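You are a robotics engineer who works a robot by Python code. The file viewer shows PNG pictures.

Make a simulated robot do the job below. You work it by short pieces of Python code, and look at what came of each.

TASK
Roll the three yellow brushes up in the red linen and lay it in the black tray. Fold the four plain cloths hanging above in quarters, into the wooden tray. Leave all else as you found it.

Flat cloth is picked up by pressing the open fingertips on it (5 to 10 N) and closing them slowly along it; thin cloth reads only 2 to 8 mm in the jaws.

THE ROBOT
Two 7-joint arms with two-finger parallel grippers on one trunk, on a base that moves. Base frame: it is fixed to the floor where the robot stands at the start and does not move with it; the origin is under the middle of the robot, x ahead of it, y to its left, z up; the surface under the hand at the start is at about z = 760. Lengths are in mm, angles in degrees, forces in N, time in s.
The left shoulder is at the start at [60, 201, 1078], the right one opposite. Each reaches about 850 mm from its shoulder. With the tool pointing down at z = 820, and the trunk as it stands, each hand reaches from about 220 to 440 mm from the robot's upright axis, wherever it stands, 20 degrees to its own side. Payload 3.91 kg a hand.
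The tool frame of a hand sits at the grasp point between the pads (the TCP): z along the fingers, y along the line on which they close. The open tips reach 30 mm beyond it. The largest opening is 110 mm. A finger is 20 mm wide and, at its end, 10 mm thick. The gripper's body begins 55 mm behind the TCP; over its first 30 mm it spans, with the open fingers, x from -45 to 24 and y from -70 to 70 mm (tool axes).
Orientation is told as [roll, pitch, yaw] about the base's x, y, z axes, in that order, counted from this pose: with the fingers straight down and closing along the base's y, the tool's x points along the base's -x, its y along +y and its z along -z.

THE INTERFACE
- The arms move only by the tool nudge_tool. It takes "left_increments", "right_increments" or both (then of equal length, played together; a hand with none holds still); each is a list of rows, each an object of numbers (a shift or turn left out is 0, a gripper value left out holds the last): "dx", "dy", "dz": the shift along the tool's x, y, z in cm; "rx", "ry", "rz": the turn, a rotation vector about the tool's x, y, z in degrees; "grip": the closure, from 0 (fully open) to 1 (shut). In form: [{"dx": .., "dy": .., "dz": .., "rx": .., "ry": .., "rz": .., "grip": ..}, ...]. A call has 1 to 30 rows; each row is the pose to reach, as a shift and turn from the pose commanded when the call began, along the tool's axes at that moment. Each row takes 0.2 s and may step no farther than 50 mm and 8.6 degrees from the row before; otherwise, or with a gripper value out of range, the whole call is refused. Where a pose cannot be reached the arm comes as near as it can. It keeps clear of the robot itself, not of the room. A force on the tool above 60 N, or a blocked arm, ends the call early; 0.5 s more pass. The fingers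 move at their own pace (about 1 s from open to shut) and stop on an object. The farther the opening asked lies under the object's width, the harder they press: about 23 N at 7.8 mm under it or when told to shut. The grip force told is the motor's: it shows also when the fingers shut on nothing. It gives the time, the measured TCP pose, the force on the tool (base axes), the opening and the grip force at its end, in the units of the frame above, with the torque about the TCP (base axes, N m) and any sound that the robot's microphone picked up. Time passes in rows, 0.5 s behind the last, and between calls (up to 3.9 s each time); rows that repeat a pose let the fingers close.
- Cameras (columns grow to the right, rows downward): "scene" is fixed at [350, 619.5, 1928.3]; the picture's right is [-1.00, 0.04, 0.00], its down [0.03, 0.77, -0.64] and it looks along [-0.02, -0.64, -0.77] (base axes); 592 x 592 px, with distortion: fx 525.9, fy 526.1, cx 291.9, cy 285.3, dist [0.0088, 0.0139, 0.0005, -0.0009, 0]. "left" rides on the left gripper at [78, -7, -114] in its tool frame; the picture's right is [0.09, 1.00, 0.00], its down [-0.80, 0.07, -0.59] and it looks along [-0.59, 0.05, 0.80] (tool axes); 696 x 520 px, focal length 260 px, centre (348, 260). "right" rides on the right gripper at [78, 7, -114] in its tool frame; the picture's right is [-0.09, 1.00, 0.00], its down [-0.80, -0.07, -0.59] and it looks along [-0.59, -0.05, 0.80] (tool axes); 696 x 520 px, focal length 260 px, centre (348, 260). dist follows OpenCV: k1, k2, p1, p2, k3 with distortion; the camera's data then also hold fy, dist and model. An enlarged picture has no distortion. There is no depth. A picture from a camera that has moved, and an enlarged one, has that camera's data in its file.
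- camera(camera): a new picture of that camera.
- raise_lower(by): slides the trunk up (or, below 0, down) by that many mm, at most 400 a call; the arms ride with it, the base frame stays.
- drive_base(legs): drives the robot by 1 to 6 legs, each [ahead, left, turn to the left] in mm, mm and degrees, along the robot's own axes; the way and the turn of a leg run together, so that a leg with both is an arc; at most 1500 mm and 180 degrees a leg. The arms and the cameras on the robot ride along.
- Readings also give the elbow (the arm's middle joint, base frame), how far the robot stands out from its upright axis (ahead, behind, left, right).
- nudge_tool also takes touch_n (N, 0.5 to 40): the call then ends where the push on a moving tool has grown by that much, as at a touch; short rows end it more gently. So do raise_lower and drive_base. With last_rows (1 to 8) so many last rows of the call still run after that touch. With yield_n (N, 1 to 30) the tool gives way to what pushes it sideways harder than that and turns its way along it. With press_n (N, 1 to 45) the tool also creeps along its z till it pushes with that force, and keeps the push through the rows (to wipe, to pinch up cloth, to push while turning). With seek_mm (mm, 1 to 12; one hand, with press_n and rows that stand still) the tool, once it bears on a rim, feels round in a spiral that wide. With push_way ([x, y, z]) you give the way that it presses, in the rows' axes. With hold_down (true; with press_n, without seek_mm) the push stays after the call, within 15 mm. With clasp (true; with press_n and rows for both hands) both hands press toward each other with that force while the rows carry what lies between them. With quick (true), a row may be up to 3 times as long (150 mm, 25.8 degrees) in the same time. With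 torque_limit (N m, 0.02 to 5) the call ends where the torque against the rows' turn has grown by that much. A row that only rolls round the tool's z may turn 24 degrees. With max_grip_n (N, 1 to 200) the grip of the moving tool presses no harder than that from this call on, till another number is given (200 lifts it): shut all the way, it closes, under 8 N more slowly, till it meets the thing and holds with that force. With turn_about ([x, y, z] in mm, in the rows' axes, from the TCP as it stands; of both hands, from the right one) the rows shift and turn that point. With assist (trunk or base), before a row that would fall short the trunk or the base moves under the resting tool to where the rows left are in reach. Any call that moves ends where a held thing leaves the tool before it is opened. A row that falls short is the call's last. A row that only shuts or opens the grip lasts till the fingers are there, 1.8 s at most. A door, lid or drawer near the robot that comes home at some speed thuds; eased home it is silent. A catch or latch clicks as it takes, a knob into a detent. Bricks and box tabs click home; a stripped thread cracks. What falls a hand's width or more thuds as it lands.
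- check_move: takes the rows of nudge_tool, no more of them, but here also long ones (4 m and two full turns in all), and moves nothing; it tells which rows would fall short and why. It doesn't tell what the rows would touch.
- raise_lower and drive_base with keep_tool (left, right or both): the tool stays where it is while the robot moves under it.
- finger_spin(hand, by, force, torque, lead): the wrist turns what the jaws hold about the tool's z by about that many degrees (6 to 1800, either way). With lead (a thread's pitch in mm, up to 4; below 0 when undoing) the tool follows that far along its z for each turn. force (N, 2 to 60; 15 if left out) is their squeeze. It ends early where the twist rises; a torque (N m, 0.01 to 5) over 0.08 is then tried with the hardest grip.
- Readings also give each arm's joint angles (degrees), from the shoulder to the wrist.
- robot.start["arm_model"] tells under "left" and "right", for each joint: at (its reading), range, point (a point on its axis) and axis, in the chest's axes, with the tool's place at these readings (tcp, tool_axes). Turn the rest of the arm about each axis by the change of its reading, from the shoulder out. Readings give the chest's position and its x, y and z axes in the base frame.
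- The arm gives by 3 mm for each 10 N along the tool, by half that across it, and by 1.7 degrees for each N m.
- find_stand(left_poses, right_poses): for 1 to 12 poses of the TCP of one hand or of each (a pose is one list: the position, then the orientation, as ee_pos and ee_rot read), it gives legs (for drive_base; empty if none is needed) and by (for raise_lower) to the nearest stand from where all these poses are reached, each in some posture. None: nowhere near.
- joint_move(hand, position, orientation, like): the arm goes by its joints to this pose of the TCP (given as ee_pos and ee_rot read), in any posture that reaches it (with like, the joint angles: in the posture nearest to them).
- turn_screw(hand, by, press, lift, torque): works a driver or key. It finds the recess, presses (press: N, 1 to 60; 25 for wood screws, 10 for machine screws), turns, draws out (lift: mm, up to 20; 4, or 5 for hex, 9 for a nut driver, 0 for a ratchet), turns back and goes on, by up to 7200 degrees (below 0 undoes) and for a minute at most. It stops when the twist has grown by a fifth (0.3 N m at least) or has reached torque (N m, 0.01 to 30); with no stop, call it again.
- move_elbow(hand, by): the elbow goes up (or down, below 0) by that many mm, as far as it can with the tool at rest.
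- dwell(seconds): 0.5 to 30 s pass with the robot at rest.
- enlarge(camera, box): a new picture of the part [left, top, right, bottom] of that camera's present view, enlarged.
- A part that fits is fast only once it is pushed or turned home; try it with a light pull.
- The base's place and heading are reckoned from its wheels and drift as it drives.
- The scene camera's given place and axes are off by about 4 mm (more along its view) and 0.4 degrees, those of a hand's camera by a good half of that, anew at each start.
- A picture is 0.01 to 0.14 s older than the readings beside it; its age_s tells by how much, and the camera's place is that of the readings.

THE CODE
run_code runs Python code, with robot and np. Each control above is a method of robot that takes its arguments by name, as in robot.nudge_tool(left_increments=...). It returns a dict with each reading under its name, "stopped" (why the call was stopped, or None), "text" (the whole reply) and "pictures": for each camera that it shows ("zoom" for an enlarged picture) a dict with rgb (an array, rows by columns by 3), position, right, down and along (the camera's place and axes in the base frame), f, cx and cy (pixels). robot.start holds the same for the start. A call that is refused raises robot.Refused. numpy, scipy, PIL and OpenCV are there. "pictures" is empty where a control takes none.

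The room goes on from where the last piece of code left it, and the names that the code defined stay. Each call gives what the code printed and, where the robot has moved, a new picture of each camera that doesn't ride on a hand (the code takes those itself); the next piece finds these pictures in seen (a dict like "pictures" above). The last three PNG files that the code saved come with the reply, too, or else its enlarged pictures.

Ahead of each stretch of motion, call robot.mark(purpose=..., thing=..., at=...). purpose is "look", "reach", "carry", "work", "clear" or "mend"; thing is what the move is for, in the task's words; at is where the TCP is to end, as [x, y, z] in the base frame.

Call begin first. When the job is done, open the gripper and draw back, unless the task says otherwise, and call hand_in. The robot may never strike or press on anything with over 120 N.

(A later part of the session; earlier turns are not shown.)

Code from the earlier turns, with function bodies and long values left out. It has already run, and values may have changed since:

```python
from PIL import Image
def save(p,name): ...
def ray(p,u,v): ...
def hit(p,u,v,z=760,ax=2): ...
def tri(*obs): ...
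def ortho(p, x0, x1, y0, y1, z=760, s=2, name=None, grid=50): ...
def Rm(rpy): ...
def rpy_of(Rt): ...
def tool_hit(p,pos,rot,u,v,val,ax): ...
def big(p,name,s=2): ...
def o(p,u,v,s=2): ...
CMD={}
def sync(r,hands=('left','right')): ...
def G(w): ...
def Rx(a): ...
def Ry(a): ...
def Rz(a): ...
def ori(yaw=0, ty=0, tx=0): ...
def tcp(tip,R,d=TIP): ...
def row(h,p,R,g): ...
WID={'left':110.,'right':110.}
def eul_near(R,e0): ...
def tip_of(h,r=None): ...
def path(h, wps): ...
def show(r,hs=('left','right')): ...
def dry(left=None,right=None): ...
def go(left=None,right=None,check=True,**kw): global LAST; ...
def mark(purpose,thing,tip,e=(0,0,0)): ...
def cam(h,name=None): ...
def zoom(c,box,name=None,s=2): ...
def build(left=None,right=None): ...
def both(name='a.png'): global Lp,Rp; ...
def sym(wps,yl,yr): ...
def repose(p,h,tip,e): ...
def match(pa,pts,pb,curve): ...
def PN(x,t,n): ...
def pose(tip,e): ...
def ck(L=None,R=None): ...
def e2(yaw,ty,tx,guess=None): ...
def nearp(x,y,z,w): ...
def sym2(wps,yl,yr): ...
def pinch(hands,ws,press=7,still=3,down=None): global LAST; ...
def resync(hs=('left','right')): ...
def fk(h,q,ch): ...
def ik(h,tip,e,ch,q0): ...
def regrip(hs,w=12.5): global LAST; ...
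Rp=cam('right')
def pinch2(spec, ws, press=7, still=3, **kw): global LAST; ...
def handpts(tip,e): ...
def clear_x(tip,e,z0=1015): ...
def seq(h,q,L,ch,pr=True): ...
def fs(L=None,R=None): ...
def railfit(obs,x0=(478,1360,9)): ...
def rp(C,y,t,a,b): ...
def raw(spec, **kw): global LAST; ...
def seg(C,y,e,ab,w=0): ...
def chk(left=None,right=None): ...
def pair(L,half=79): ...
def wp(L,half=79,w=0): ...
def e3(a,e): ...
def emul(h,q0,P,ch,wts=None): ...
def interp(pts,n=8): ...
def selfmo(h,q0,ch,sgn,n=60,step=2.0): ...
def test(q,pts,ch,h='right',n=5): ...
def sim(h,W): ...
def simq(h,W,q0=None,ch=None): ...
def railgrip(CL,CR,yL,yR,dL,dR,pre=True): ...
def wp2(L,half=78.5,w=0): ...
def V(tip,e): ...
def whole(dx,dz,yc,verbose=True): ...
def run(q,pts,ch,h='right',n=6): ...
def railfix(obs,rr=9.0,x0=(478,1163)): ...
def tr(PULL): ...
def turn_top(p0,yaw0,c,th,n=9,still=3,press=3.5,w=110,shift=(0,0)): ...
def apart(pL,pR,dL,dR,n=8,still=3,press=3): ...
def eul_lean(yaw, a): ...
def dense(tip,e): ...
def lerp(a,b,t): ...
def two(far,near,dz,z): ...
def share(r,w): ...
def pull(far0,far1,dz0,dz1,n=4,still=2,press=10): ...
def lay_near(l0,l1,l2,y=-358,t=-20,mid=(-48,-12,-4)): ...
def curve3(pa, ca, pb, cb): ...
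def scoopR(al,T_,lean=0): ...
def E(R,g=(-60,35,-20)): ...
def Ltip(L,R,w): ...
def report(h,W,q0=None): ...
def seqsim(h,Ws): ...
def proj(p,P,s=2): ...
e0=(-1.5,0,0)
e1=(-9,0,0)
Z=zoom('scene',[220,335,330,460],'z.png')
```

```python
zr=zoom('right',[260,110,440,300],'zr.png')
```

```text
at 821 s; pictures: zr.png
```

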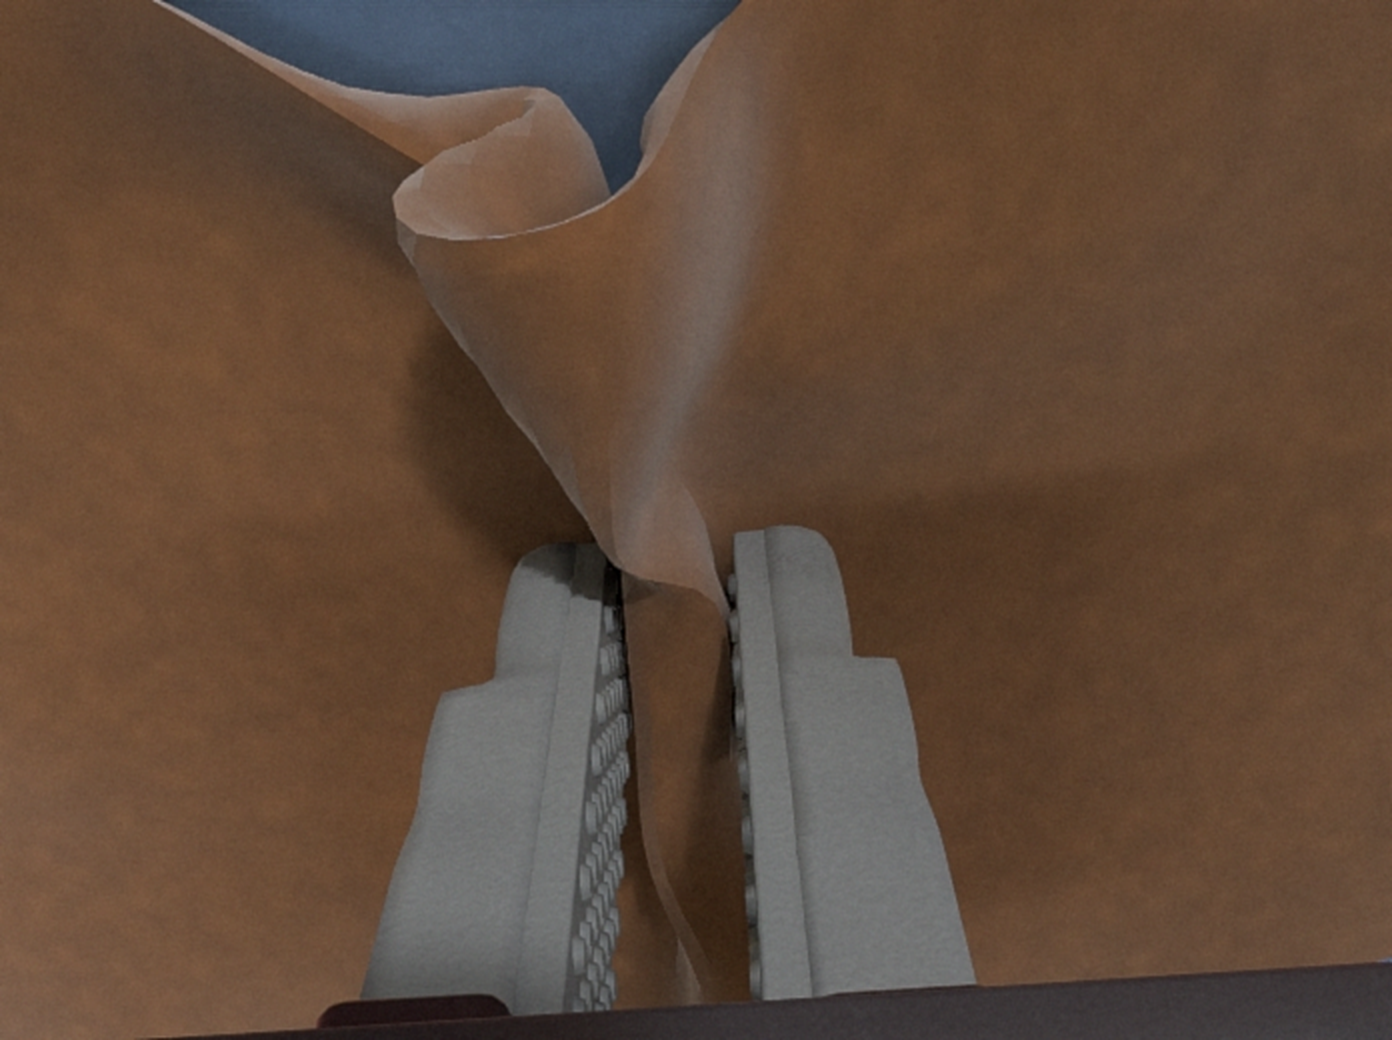

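```python
WID['right']=0; CMD['right'][2]=G(0)
mark('work','brown cloth',(364,-3,800),e1)
r=go(right=[(3,(364,-2,771),e1,0),(4,(364,-3,800),e1,0)])
both('a.png'); Z=zoom('scene',[220,335,330,460],'z.png'); zr=zoom('right',[200,60,500,300],'zr.png')
```

```text
right: tip [363.2  -3.4 800.4] eul [-9.1  0.  -0.1] F [ 1.2 -0.6 -0.2] w 11.6 gf 21.3 elb [ 122.  -11. 1236.] q [-49  72 -46  81  34  50  11]
t 822.6 stopped: None chest z 1057.1
  >> ["right joints allow a turn about the tool's z of: [180.0, -240.0]", 'stops so far: 2']
at 823 s; pictures: scene, a.png, z.png, zr.png
```

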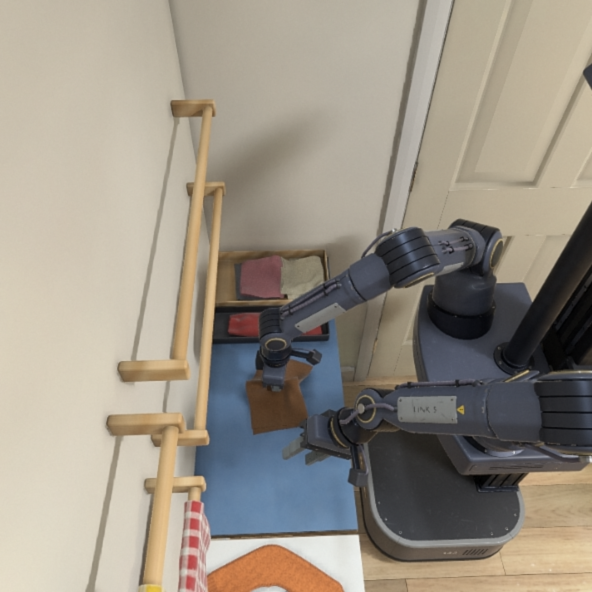

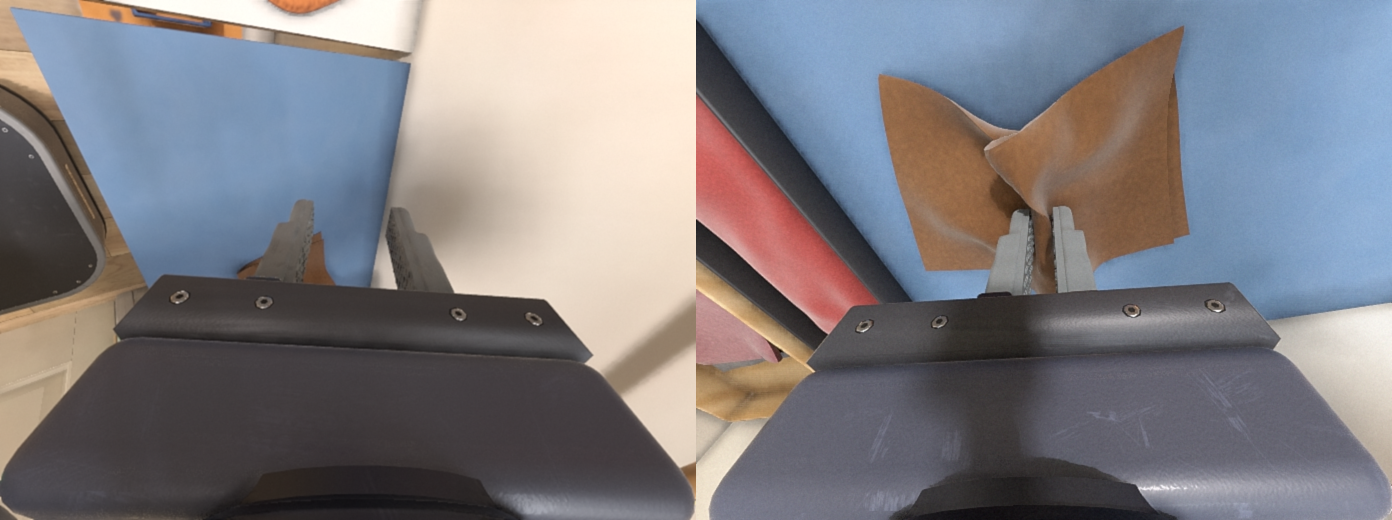

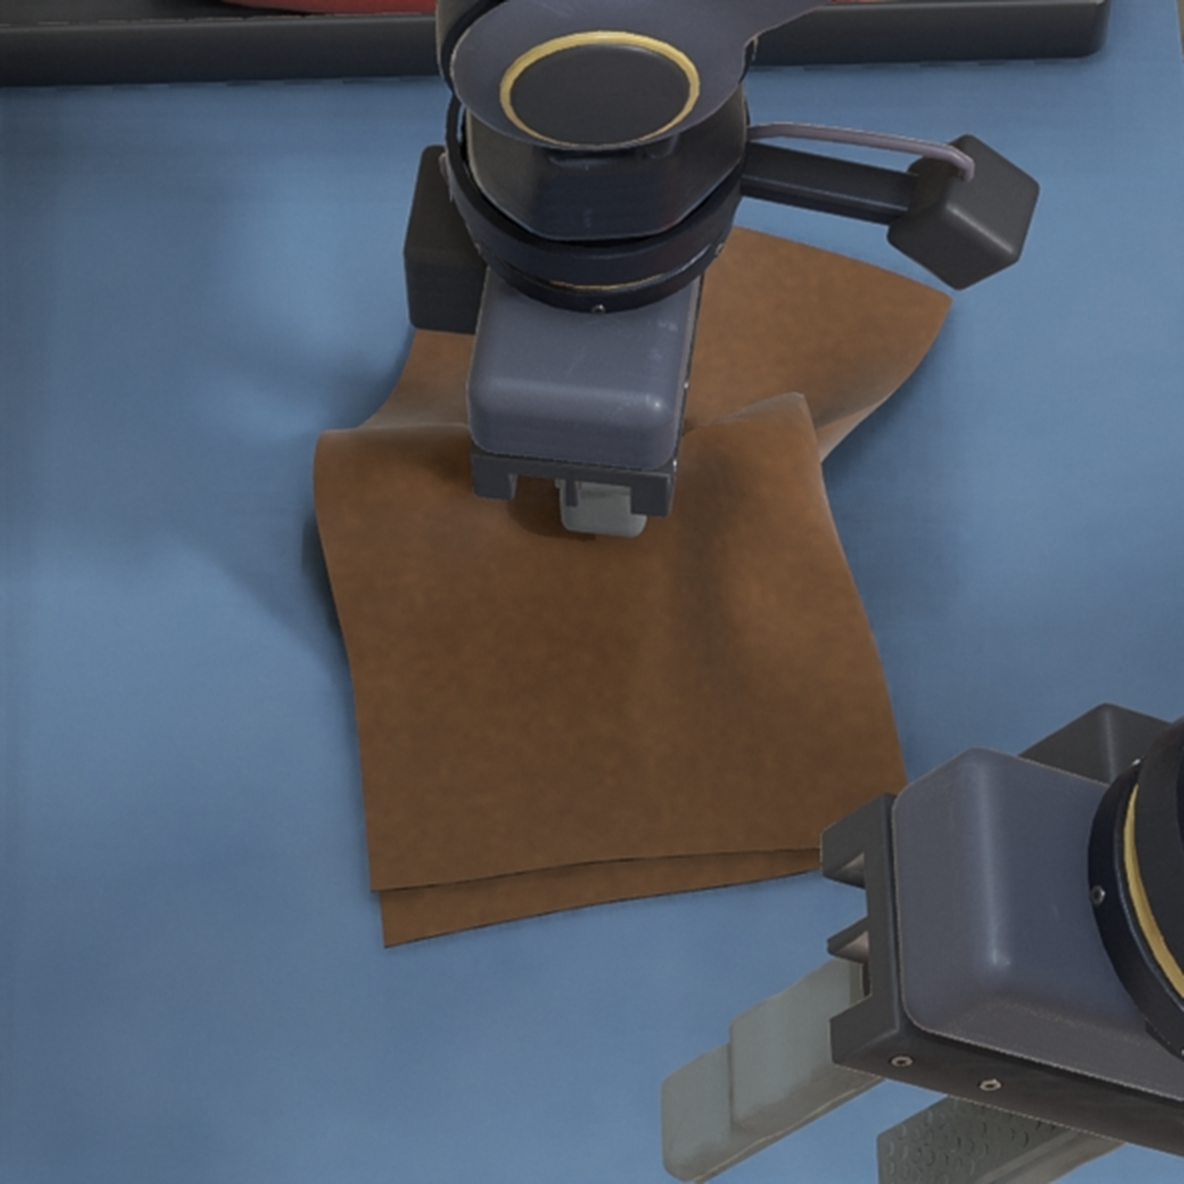

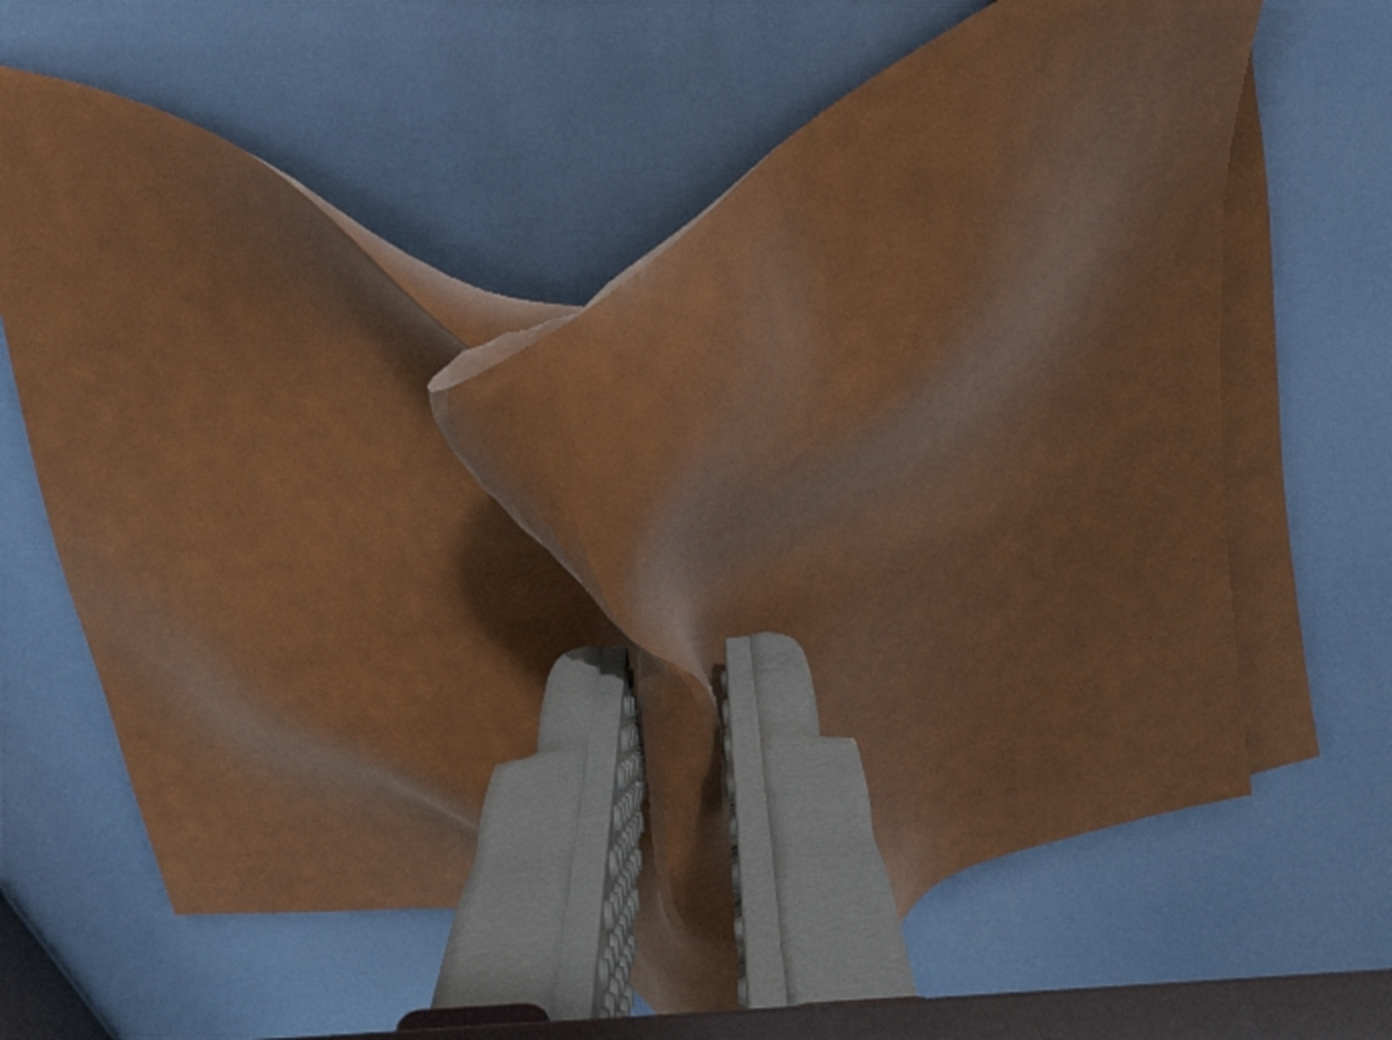

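```python
mark('mend','brown cloth',(361,-2,770),e1)
r=go(right=[(5,(364,-2,767),e1,0),(3,(363,-2,770),e1,36)])
both('a.png'); Z=zoom('scene',[220,335,330,460],'z.png'); zr=zoom('right',[200,60,500,300],'zr.png')
Image.fromarray(np.hstack([ortho(Rp,250,470,-150,150,763,2.3,grid=25),ortho(Z,250,470,-150,150,763,2.3,grid=25)])).save('o.png')
```

```text
right: tip [362.6  -2.9 770.4] eul [-9.1 -0.3 -0.2] F [ 1.2 -0.6 -0.1] w 36.0 gf 0.1 elb [ 132.   -8. 1220.] q [-47  75 -44  80  34  46  10]
t 824.4 stopped: None chest z 1057.2
  >> ["right joints allow a turn about the tool's z of: [180.0, -240.0]", 'stops so far: 2']
at 824 s; pictures: scene, z.png, zr.png, o.png
```

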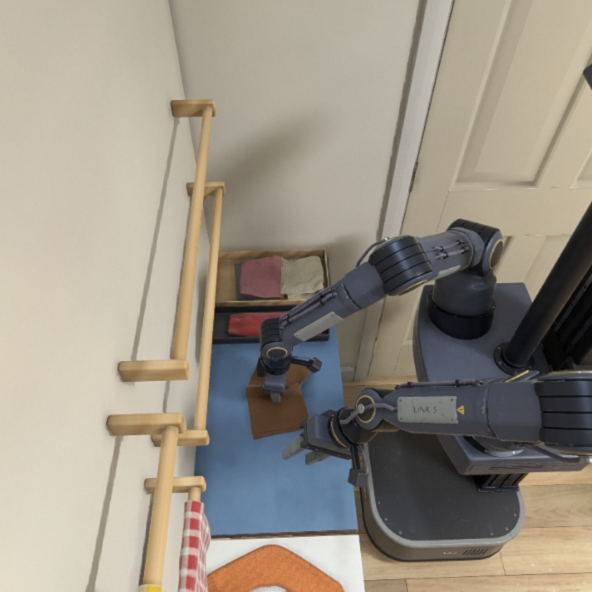

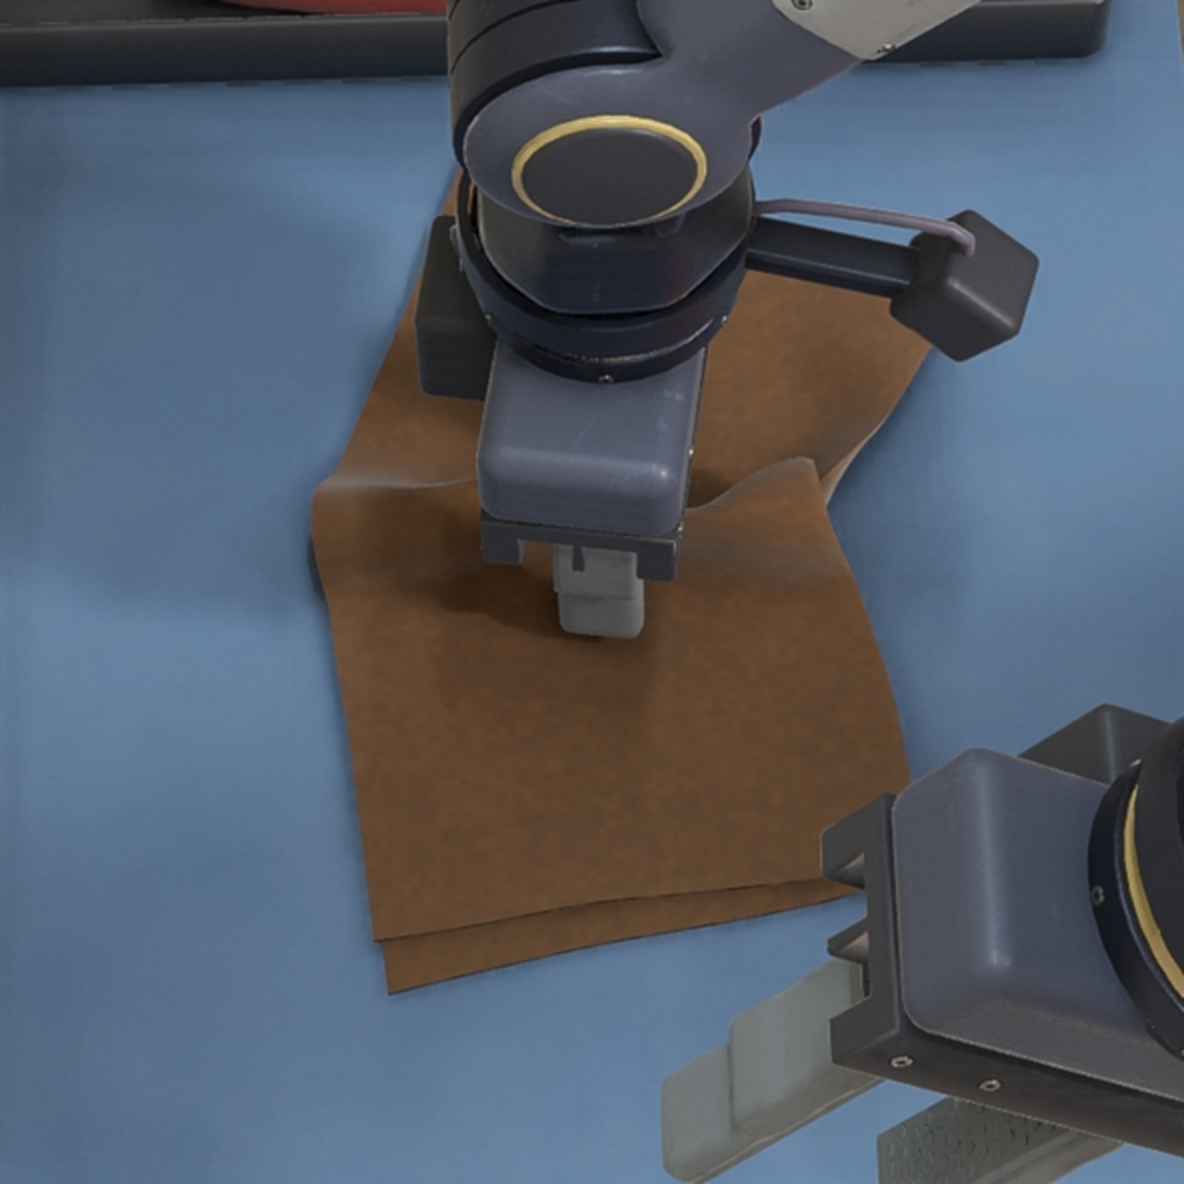

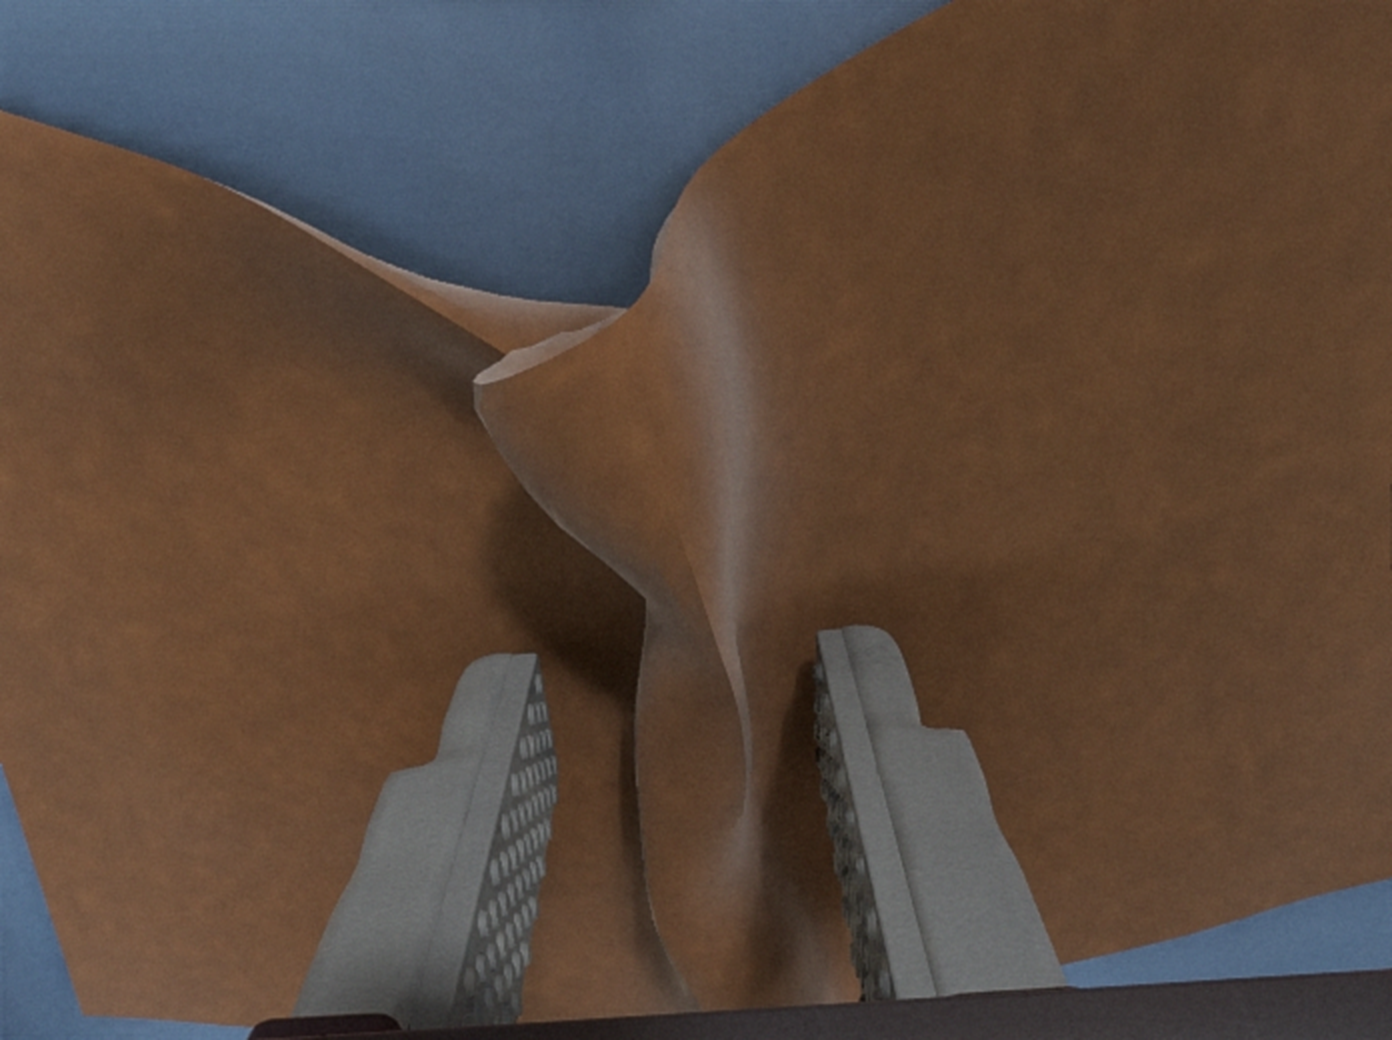

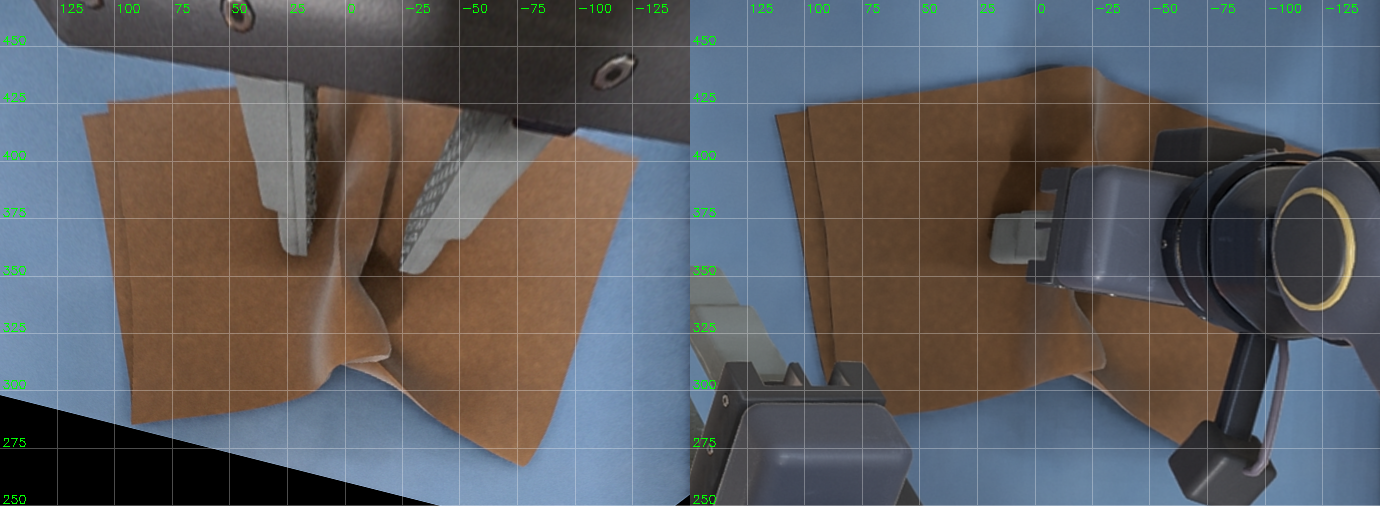

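```python
e1=(-8,0,0)
mark('mend','brown cloth',(361,2,763),e1)
r=go(right=[(2,(361,2,770),e1,44),(2,(361,2,766),e1,44)])
r=pinch2({'right':(0,0,0)},[39,33,27,21,15,8,0,0,0],press=8,still=3,max_grip_n=200)
both('a.png'); Z=zoom('scene',[220,335,330,460],'z.png'); zr=zoom('right',[200,60,500,300],'zr.png')
Image.fromarray(np.hstack([ortho(Rp,250,470,-150,150,763,2.3,grid=25),ortho(Z,250,470,-150,150,763,2.3,grid=25)])).save('o.png')
```

```text
right: tip [360.5   1.2 766.2] eul [-8.3 -0.2 -0.1] F [ 1.  -0.4  0.3] w 44.2 gf 0.1 elb [ 132.   -7. 1217.] q [-47  76 -43  80  34  46  10]
t 825.5 stopped: None chest z 1057.1
  >> ["right joints allow a turn about the tool's z of: [180.0, -240.0]", 'stops so far: 2']
right: tip [361.3   2.1 762.4] eul [-8.3 -0.1  0.2] F [1.5 0.9 7.9] w 11.6 gf 20.7 elb [ 135.   -8. 1215.] q [-46  76 -43  80  34  46  10]
t 829.5 stopped: None chest z 1057.2
  >> ['left_mean force: [0.08, -0.07, -0.16]', 'right_mean force: [0.79, -0.27, 7.2]', "right joints allow a turn about the tool's z of: [180.0, -240.0]", 'stops so far: 2']
at 830 s; pictures: scene, z.png, zr.png, o.png
```

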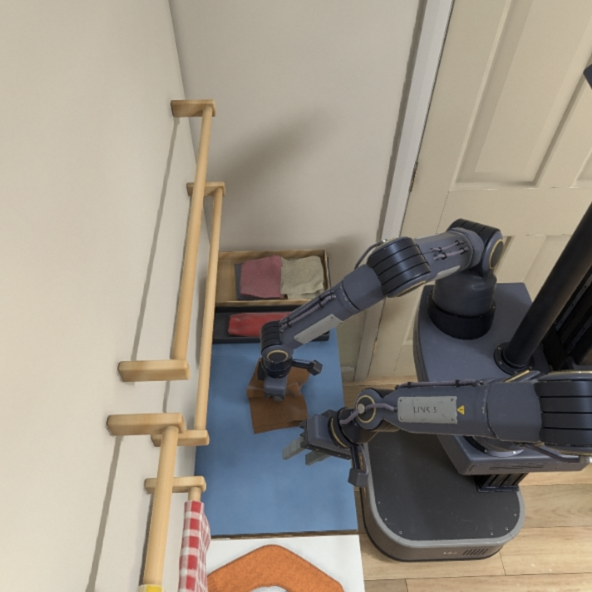

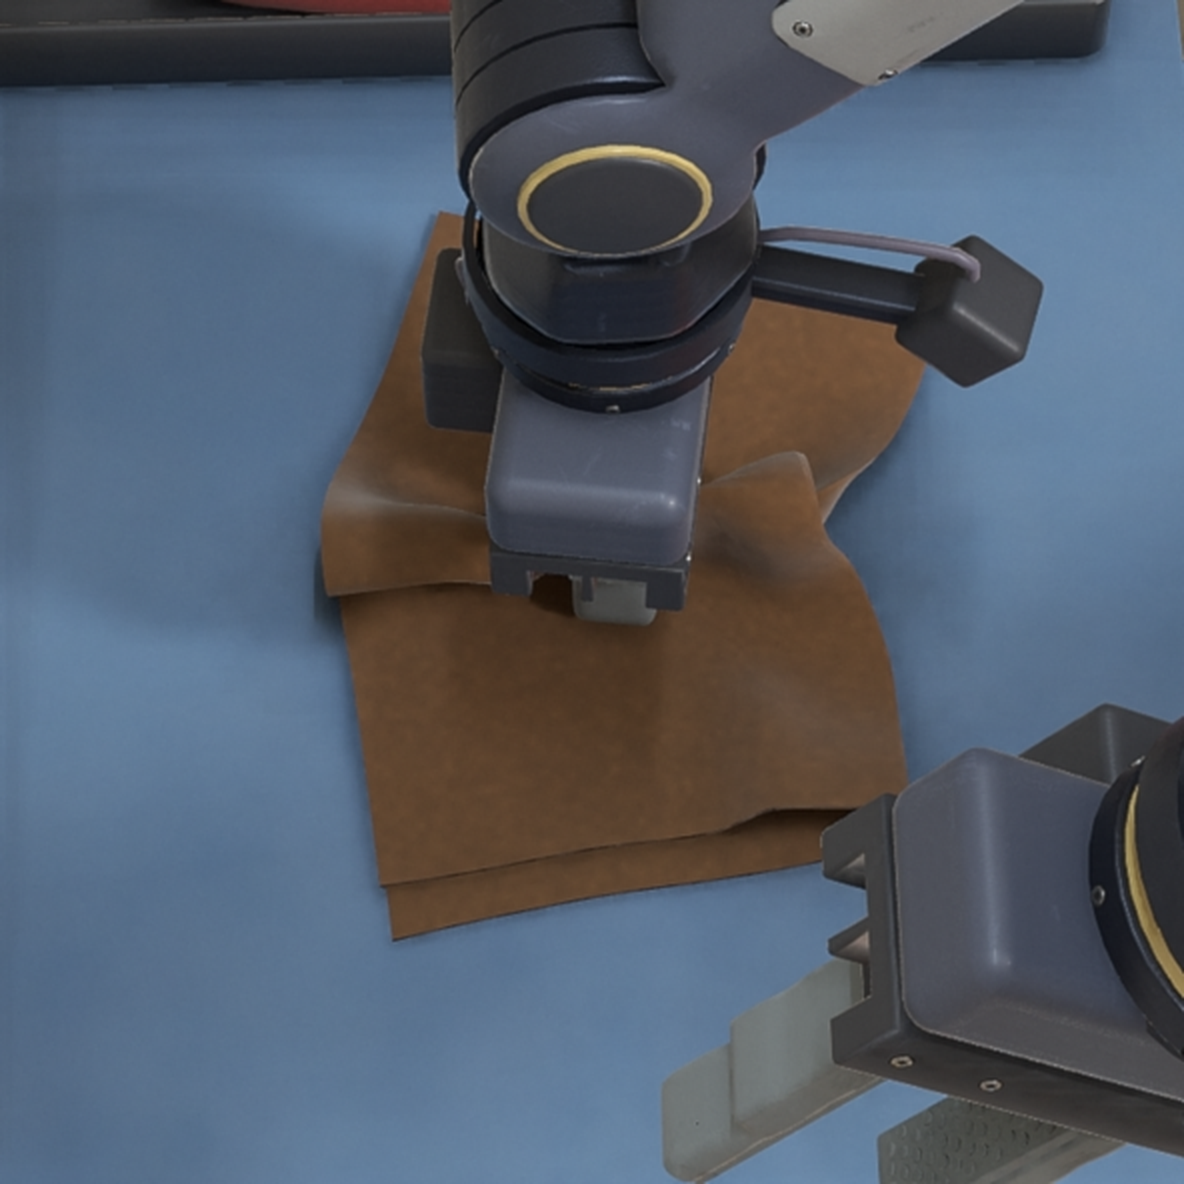

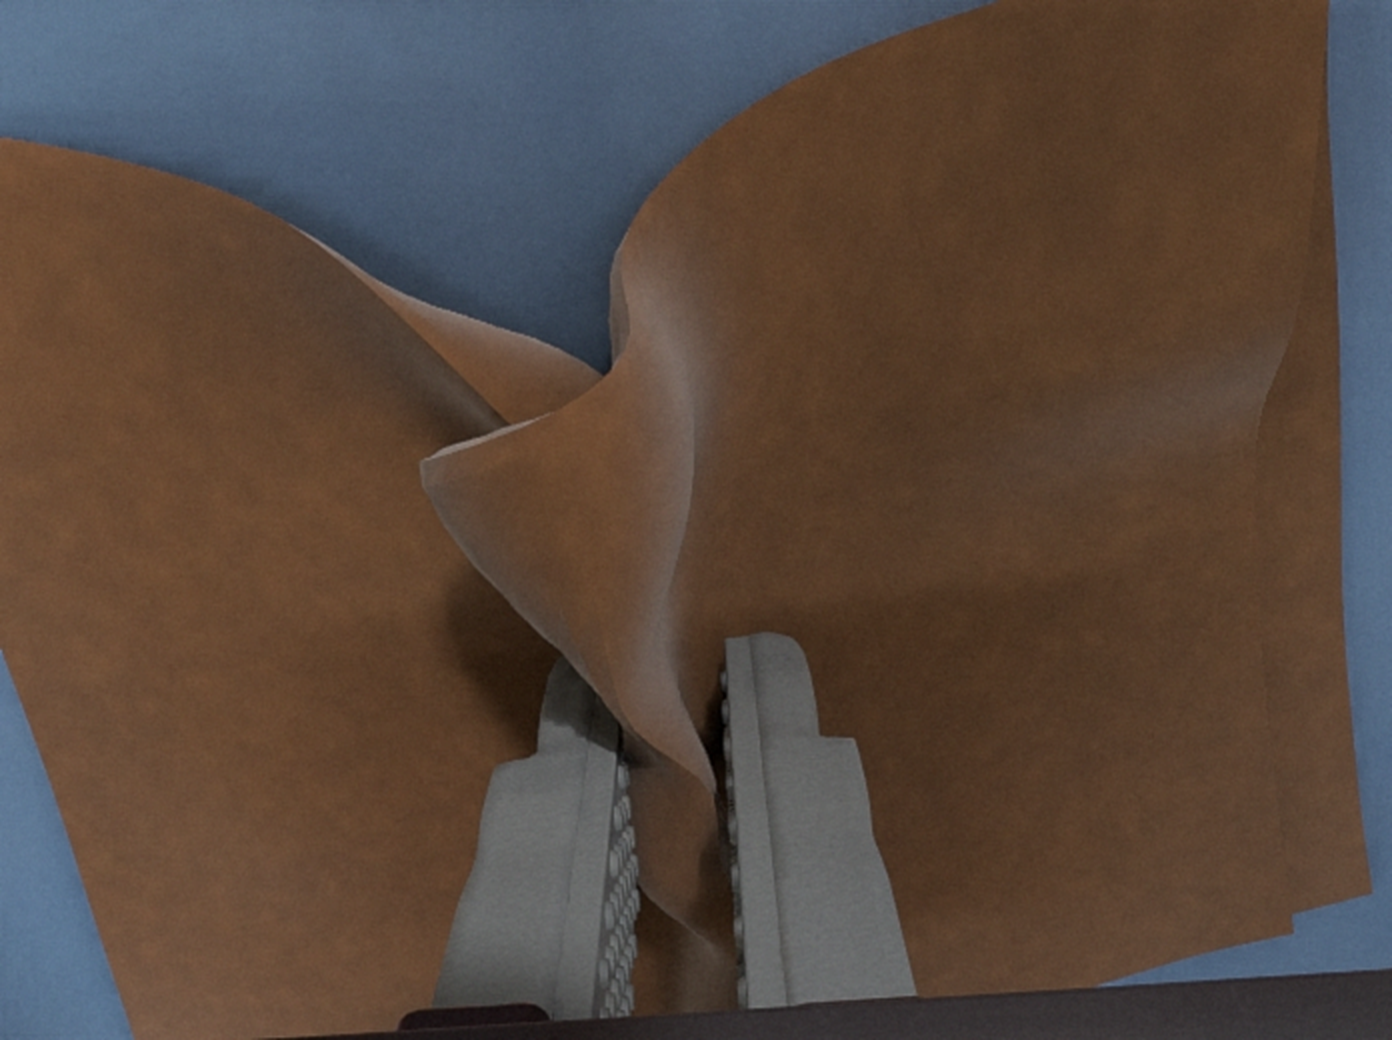

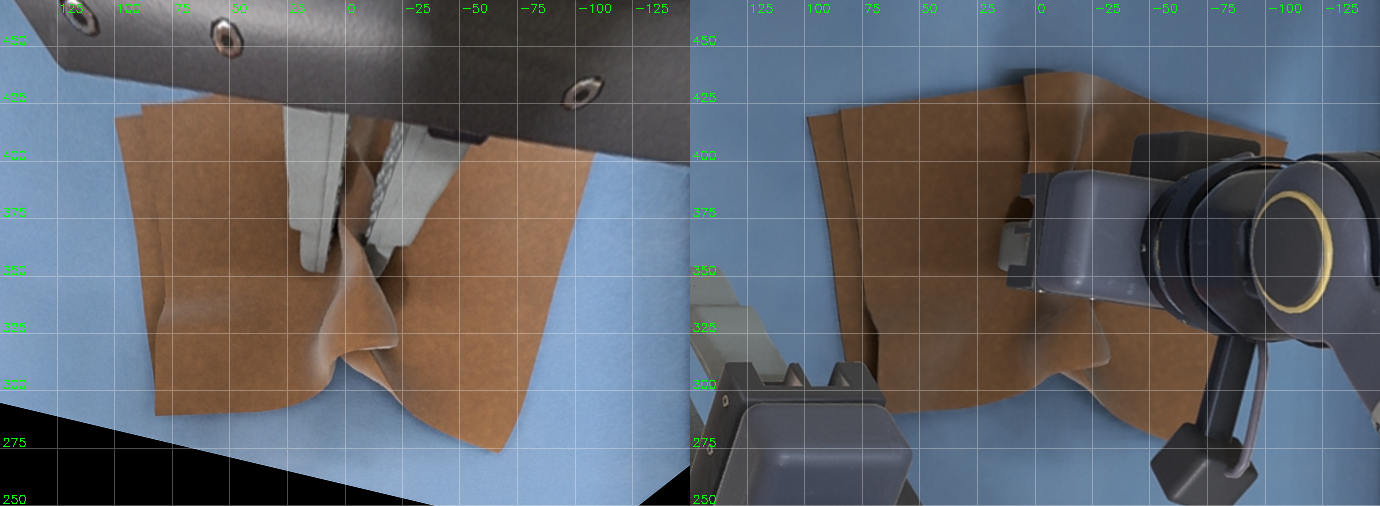

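```python
e2=(-8,-8,0)
mark('mend','brown cloth',(350,3,767),e2)
WID['right']=11.6
r=go(right=[(3,(361,2,768),e1,36),(4,(350,3,768),e2,36)])
zr=zoom('right',[200,60,500,300],'zr0.png')
r=go(right=[(1,(350,3,767),e2,30),(3,None,None,0),(3,None,None,0)])
both('a.png'); Z=zoom('scene',[220,335,330,460],'z.png'); zr=zoom('right',[200,60,500,300],'zr.png')
Image.open('zr0.png').save('zr0.png')
```

```text
right: tip [349.6   2.1 767.1] eul [-7.9 -8.  -0.1] F [ 1.3 -0.8 -0.2] w 36.4 gf 0.0 elb [ 111.    0. 1237.] q [-51  73 -42  90  36  33   9]
t 831.3 stopped: None chest z 1057.1
  >> ["right joints allow a turn about the tool's z of: [180.0, -250.0]", 'stops so far: 2']
right: tip [348.9   2.6 765.7] eul [-7.8 -7.7 -0.3] F [ 1.2 -0.4  0.5] w 8.2 gf 22.3 elb [ 111.   -0. 1235.] q [-51  73 -42  90  36  33   9]
t 838.0 stopped: None chest z 1057.1
  >> ['left_mean force: [0.11, -0.07, -0.23]', 'right_mean force: [1.1, -0.35, 0.27]', "right joints allow a turn about the tool's z of: [180.0, -250.0]", 'stops so far: 2']
at 838 s; pictures: scene, z.png, zr.png, zr0.png
```

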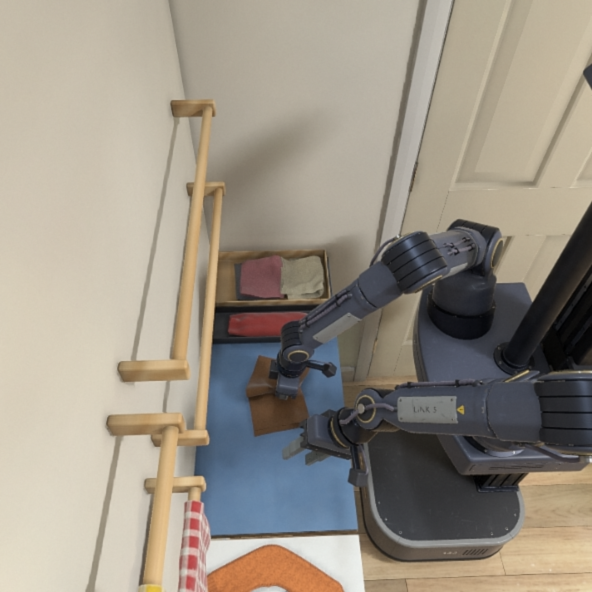

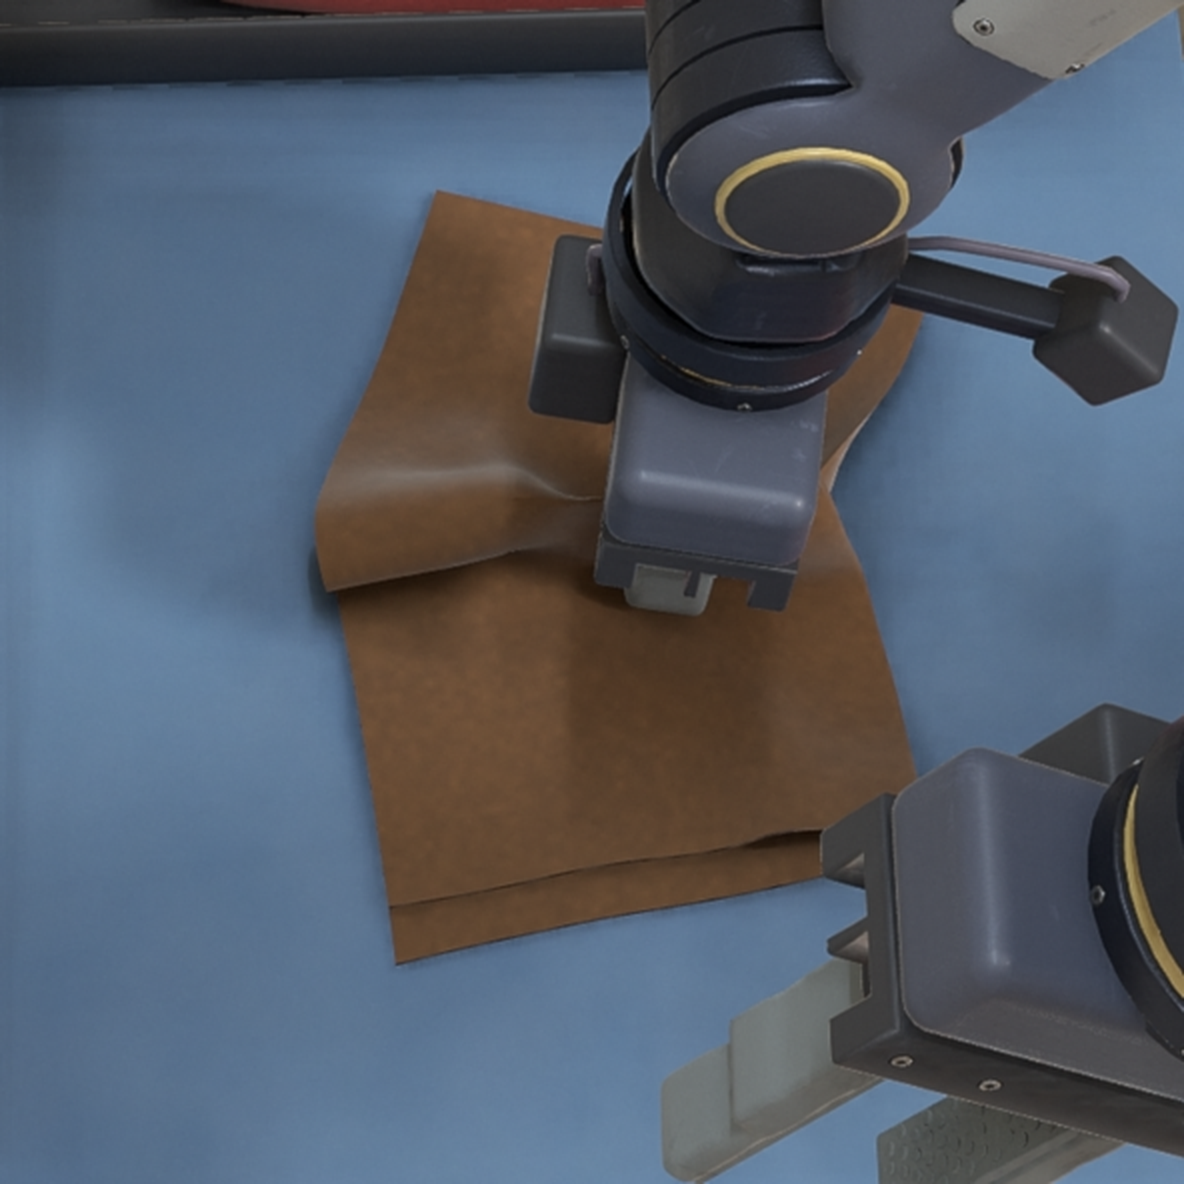

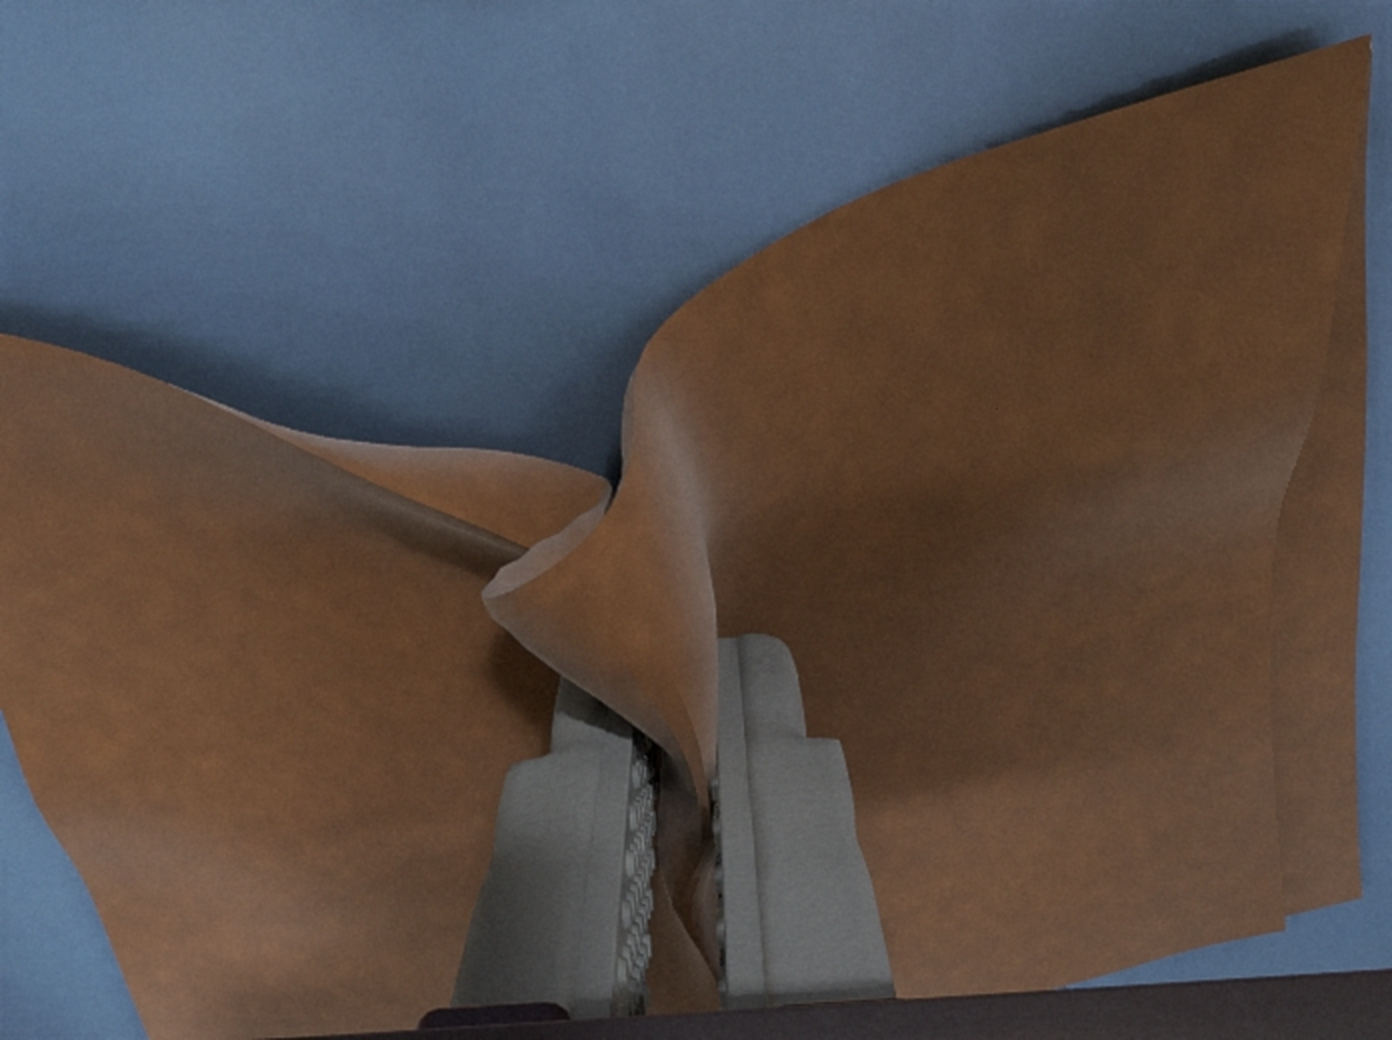

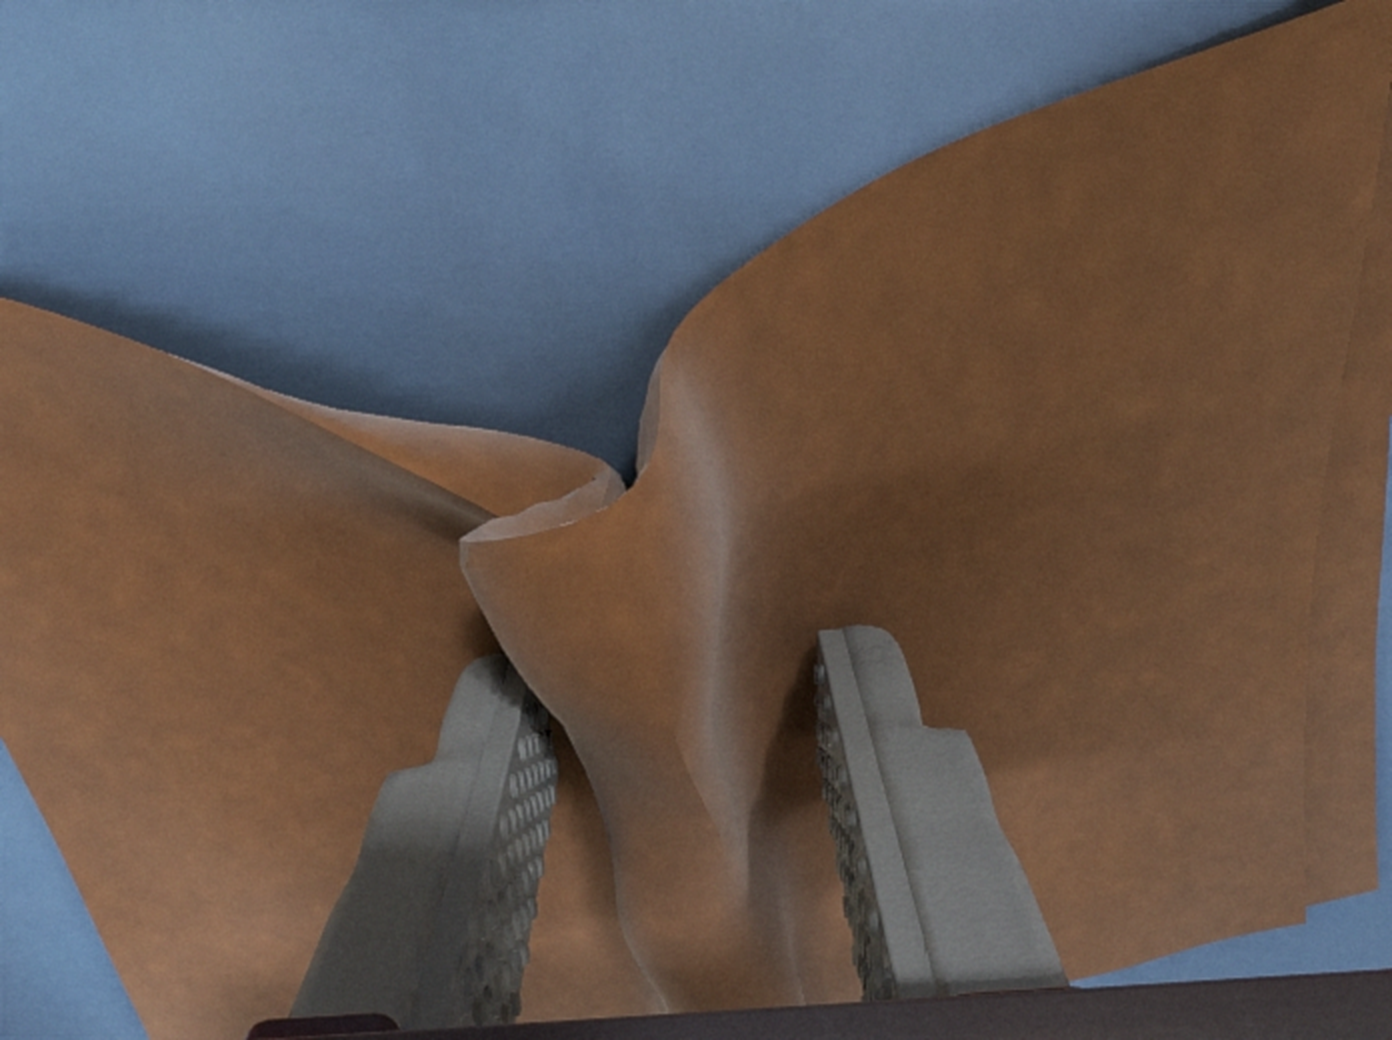

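```python
mark('work','brown cloth',(350,2,810),e2)
r=go(right=[(6,(350,2,810),e2,0)])
both('a.png'); Z=zoom('scene',[220,335,330,460],'z.png'); zr=zoom('right',[180,40,520,300],'zr.png')
```

```text
right: tip [349.4   1.3 808.9] eul [-7.8 -7.6 -0.2] F [ 0.9 -0.2 -0.2] w 8.2 gf 23.1 elb [  93.   -7. 1261.] q [-54  68 -45  91  33  38  10]
t 839.6 stopped: None chest z 1057.1
  >> ["right joints allow a turn about the tool's z of: [180.0, -250.0]", 'stops so far: 2']
at 840 s; pictures: scene, a.png, z.png, zr.png
```

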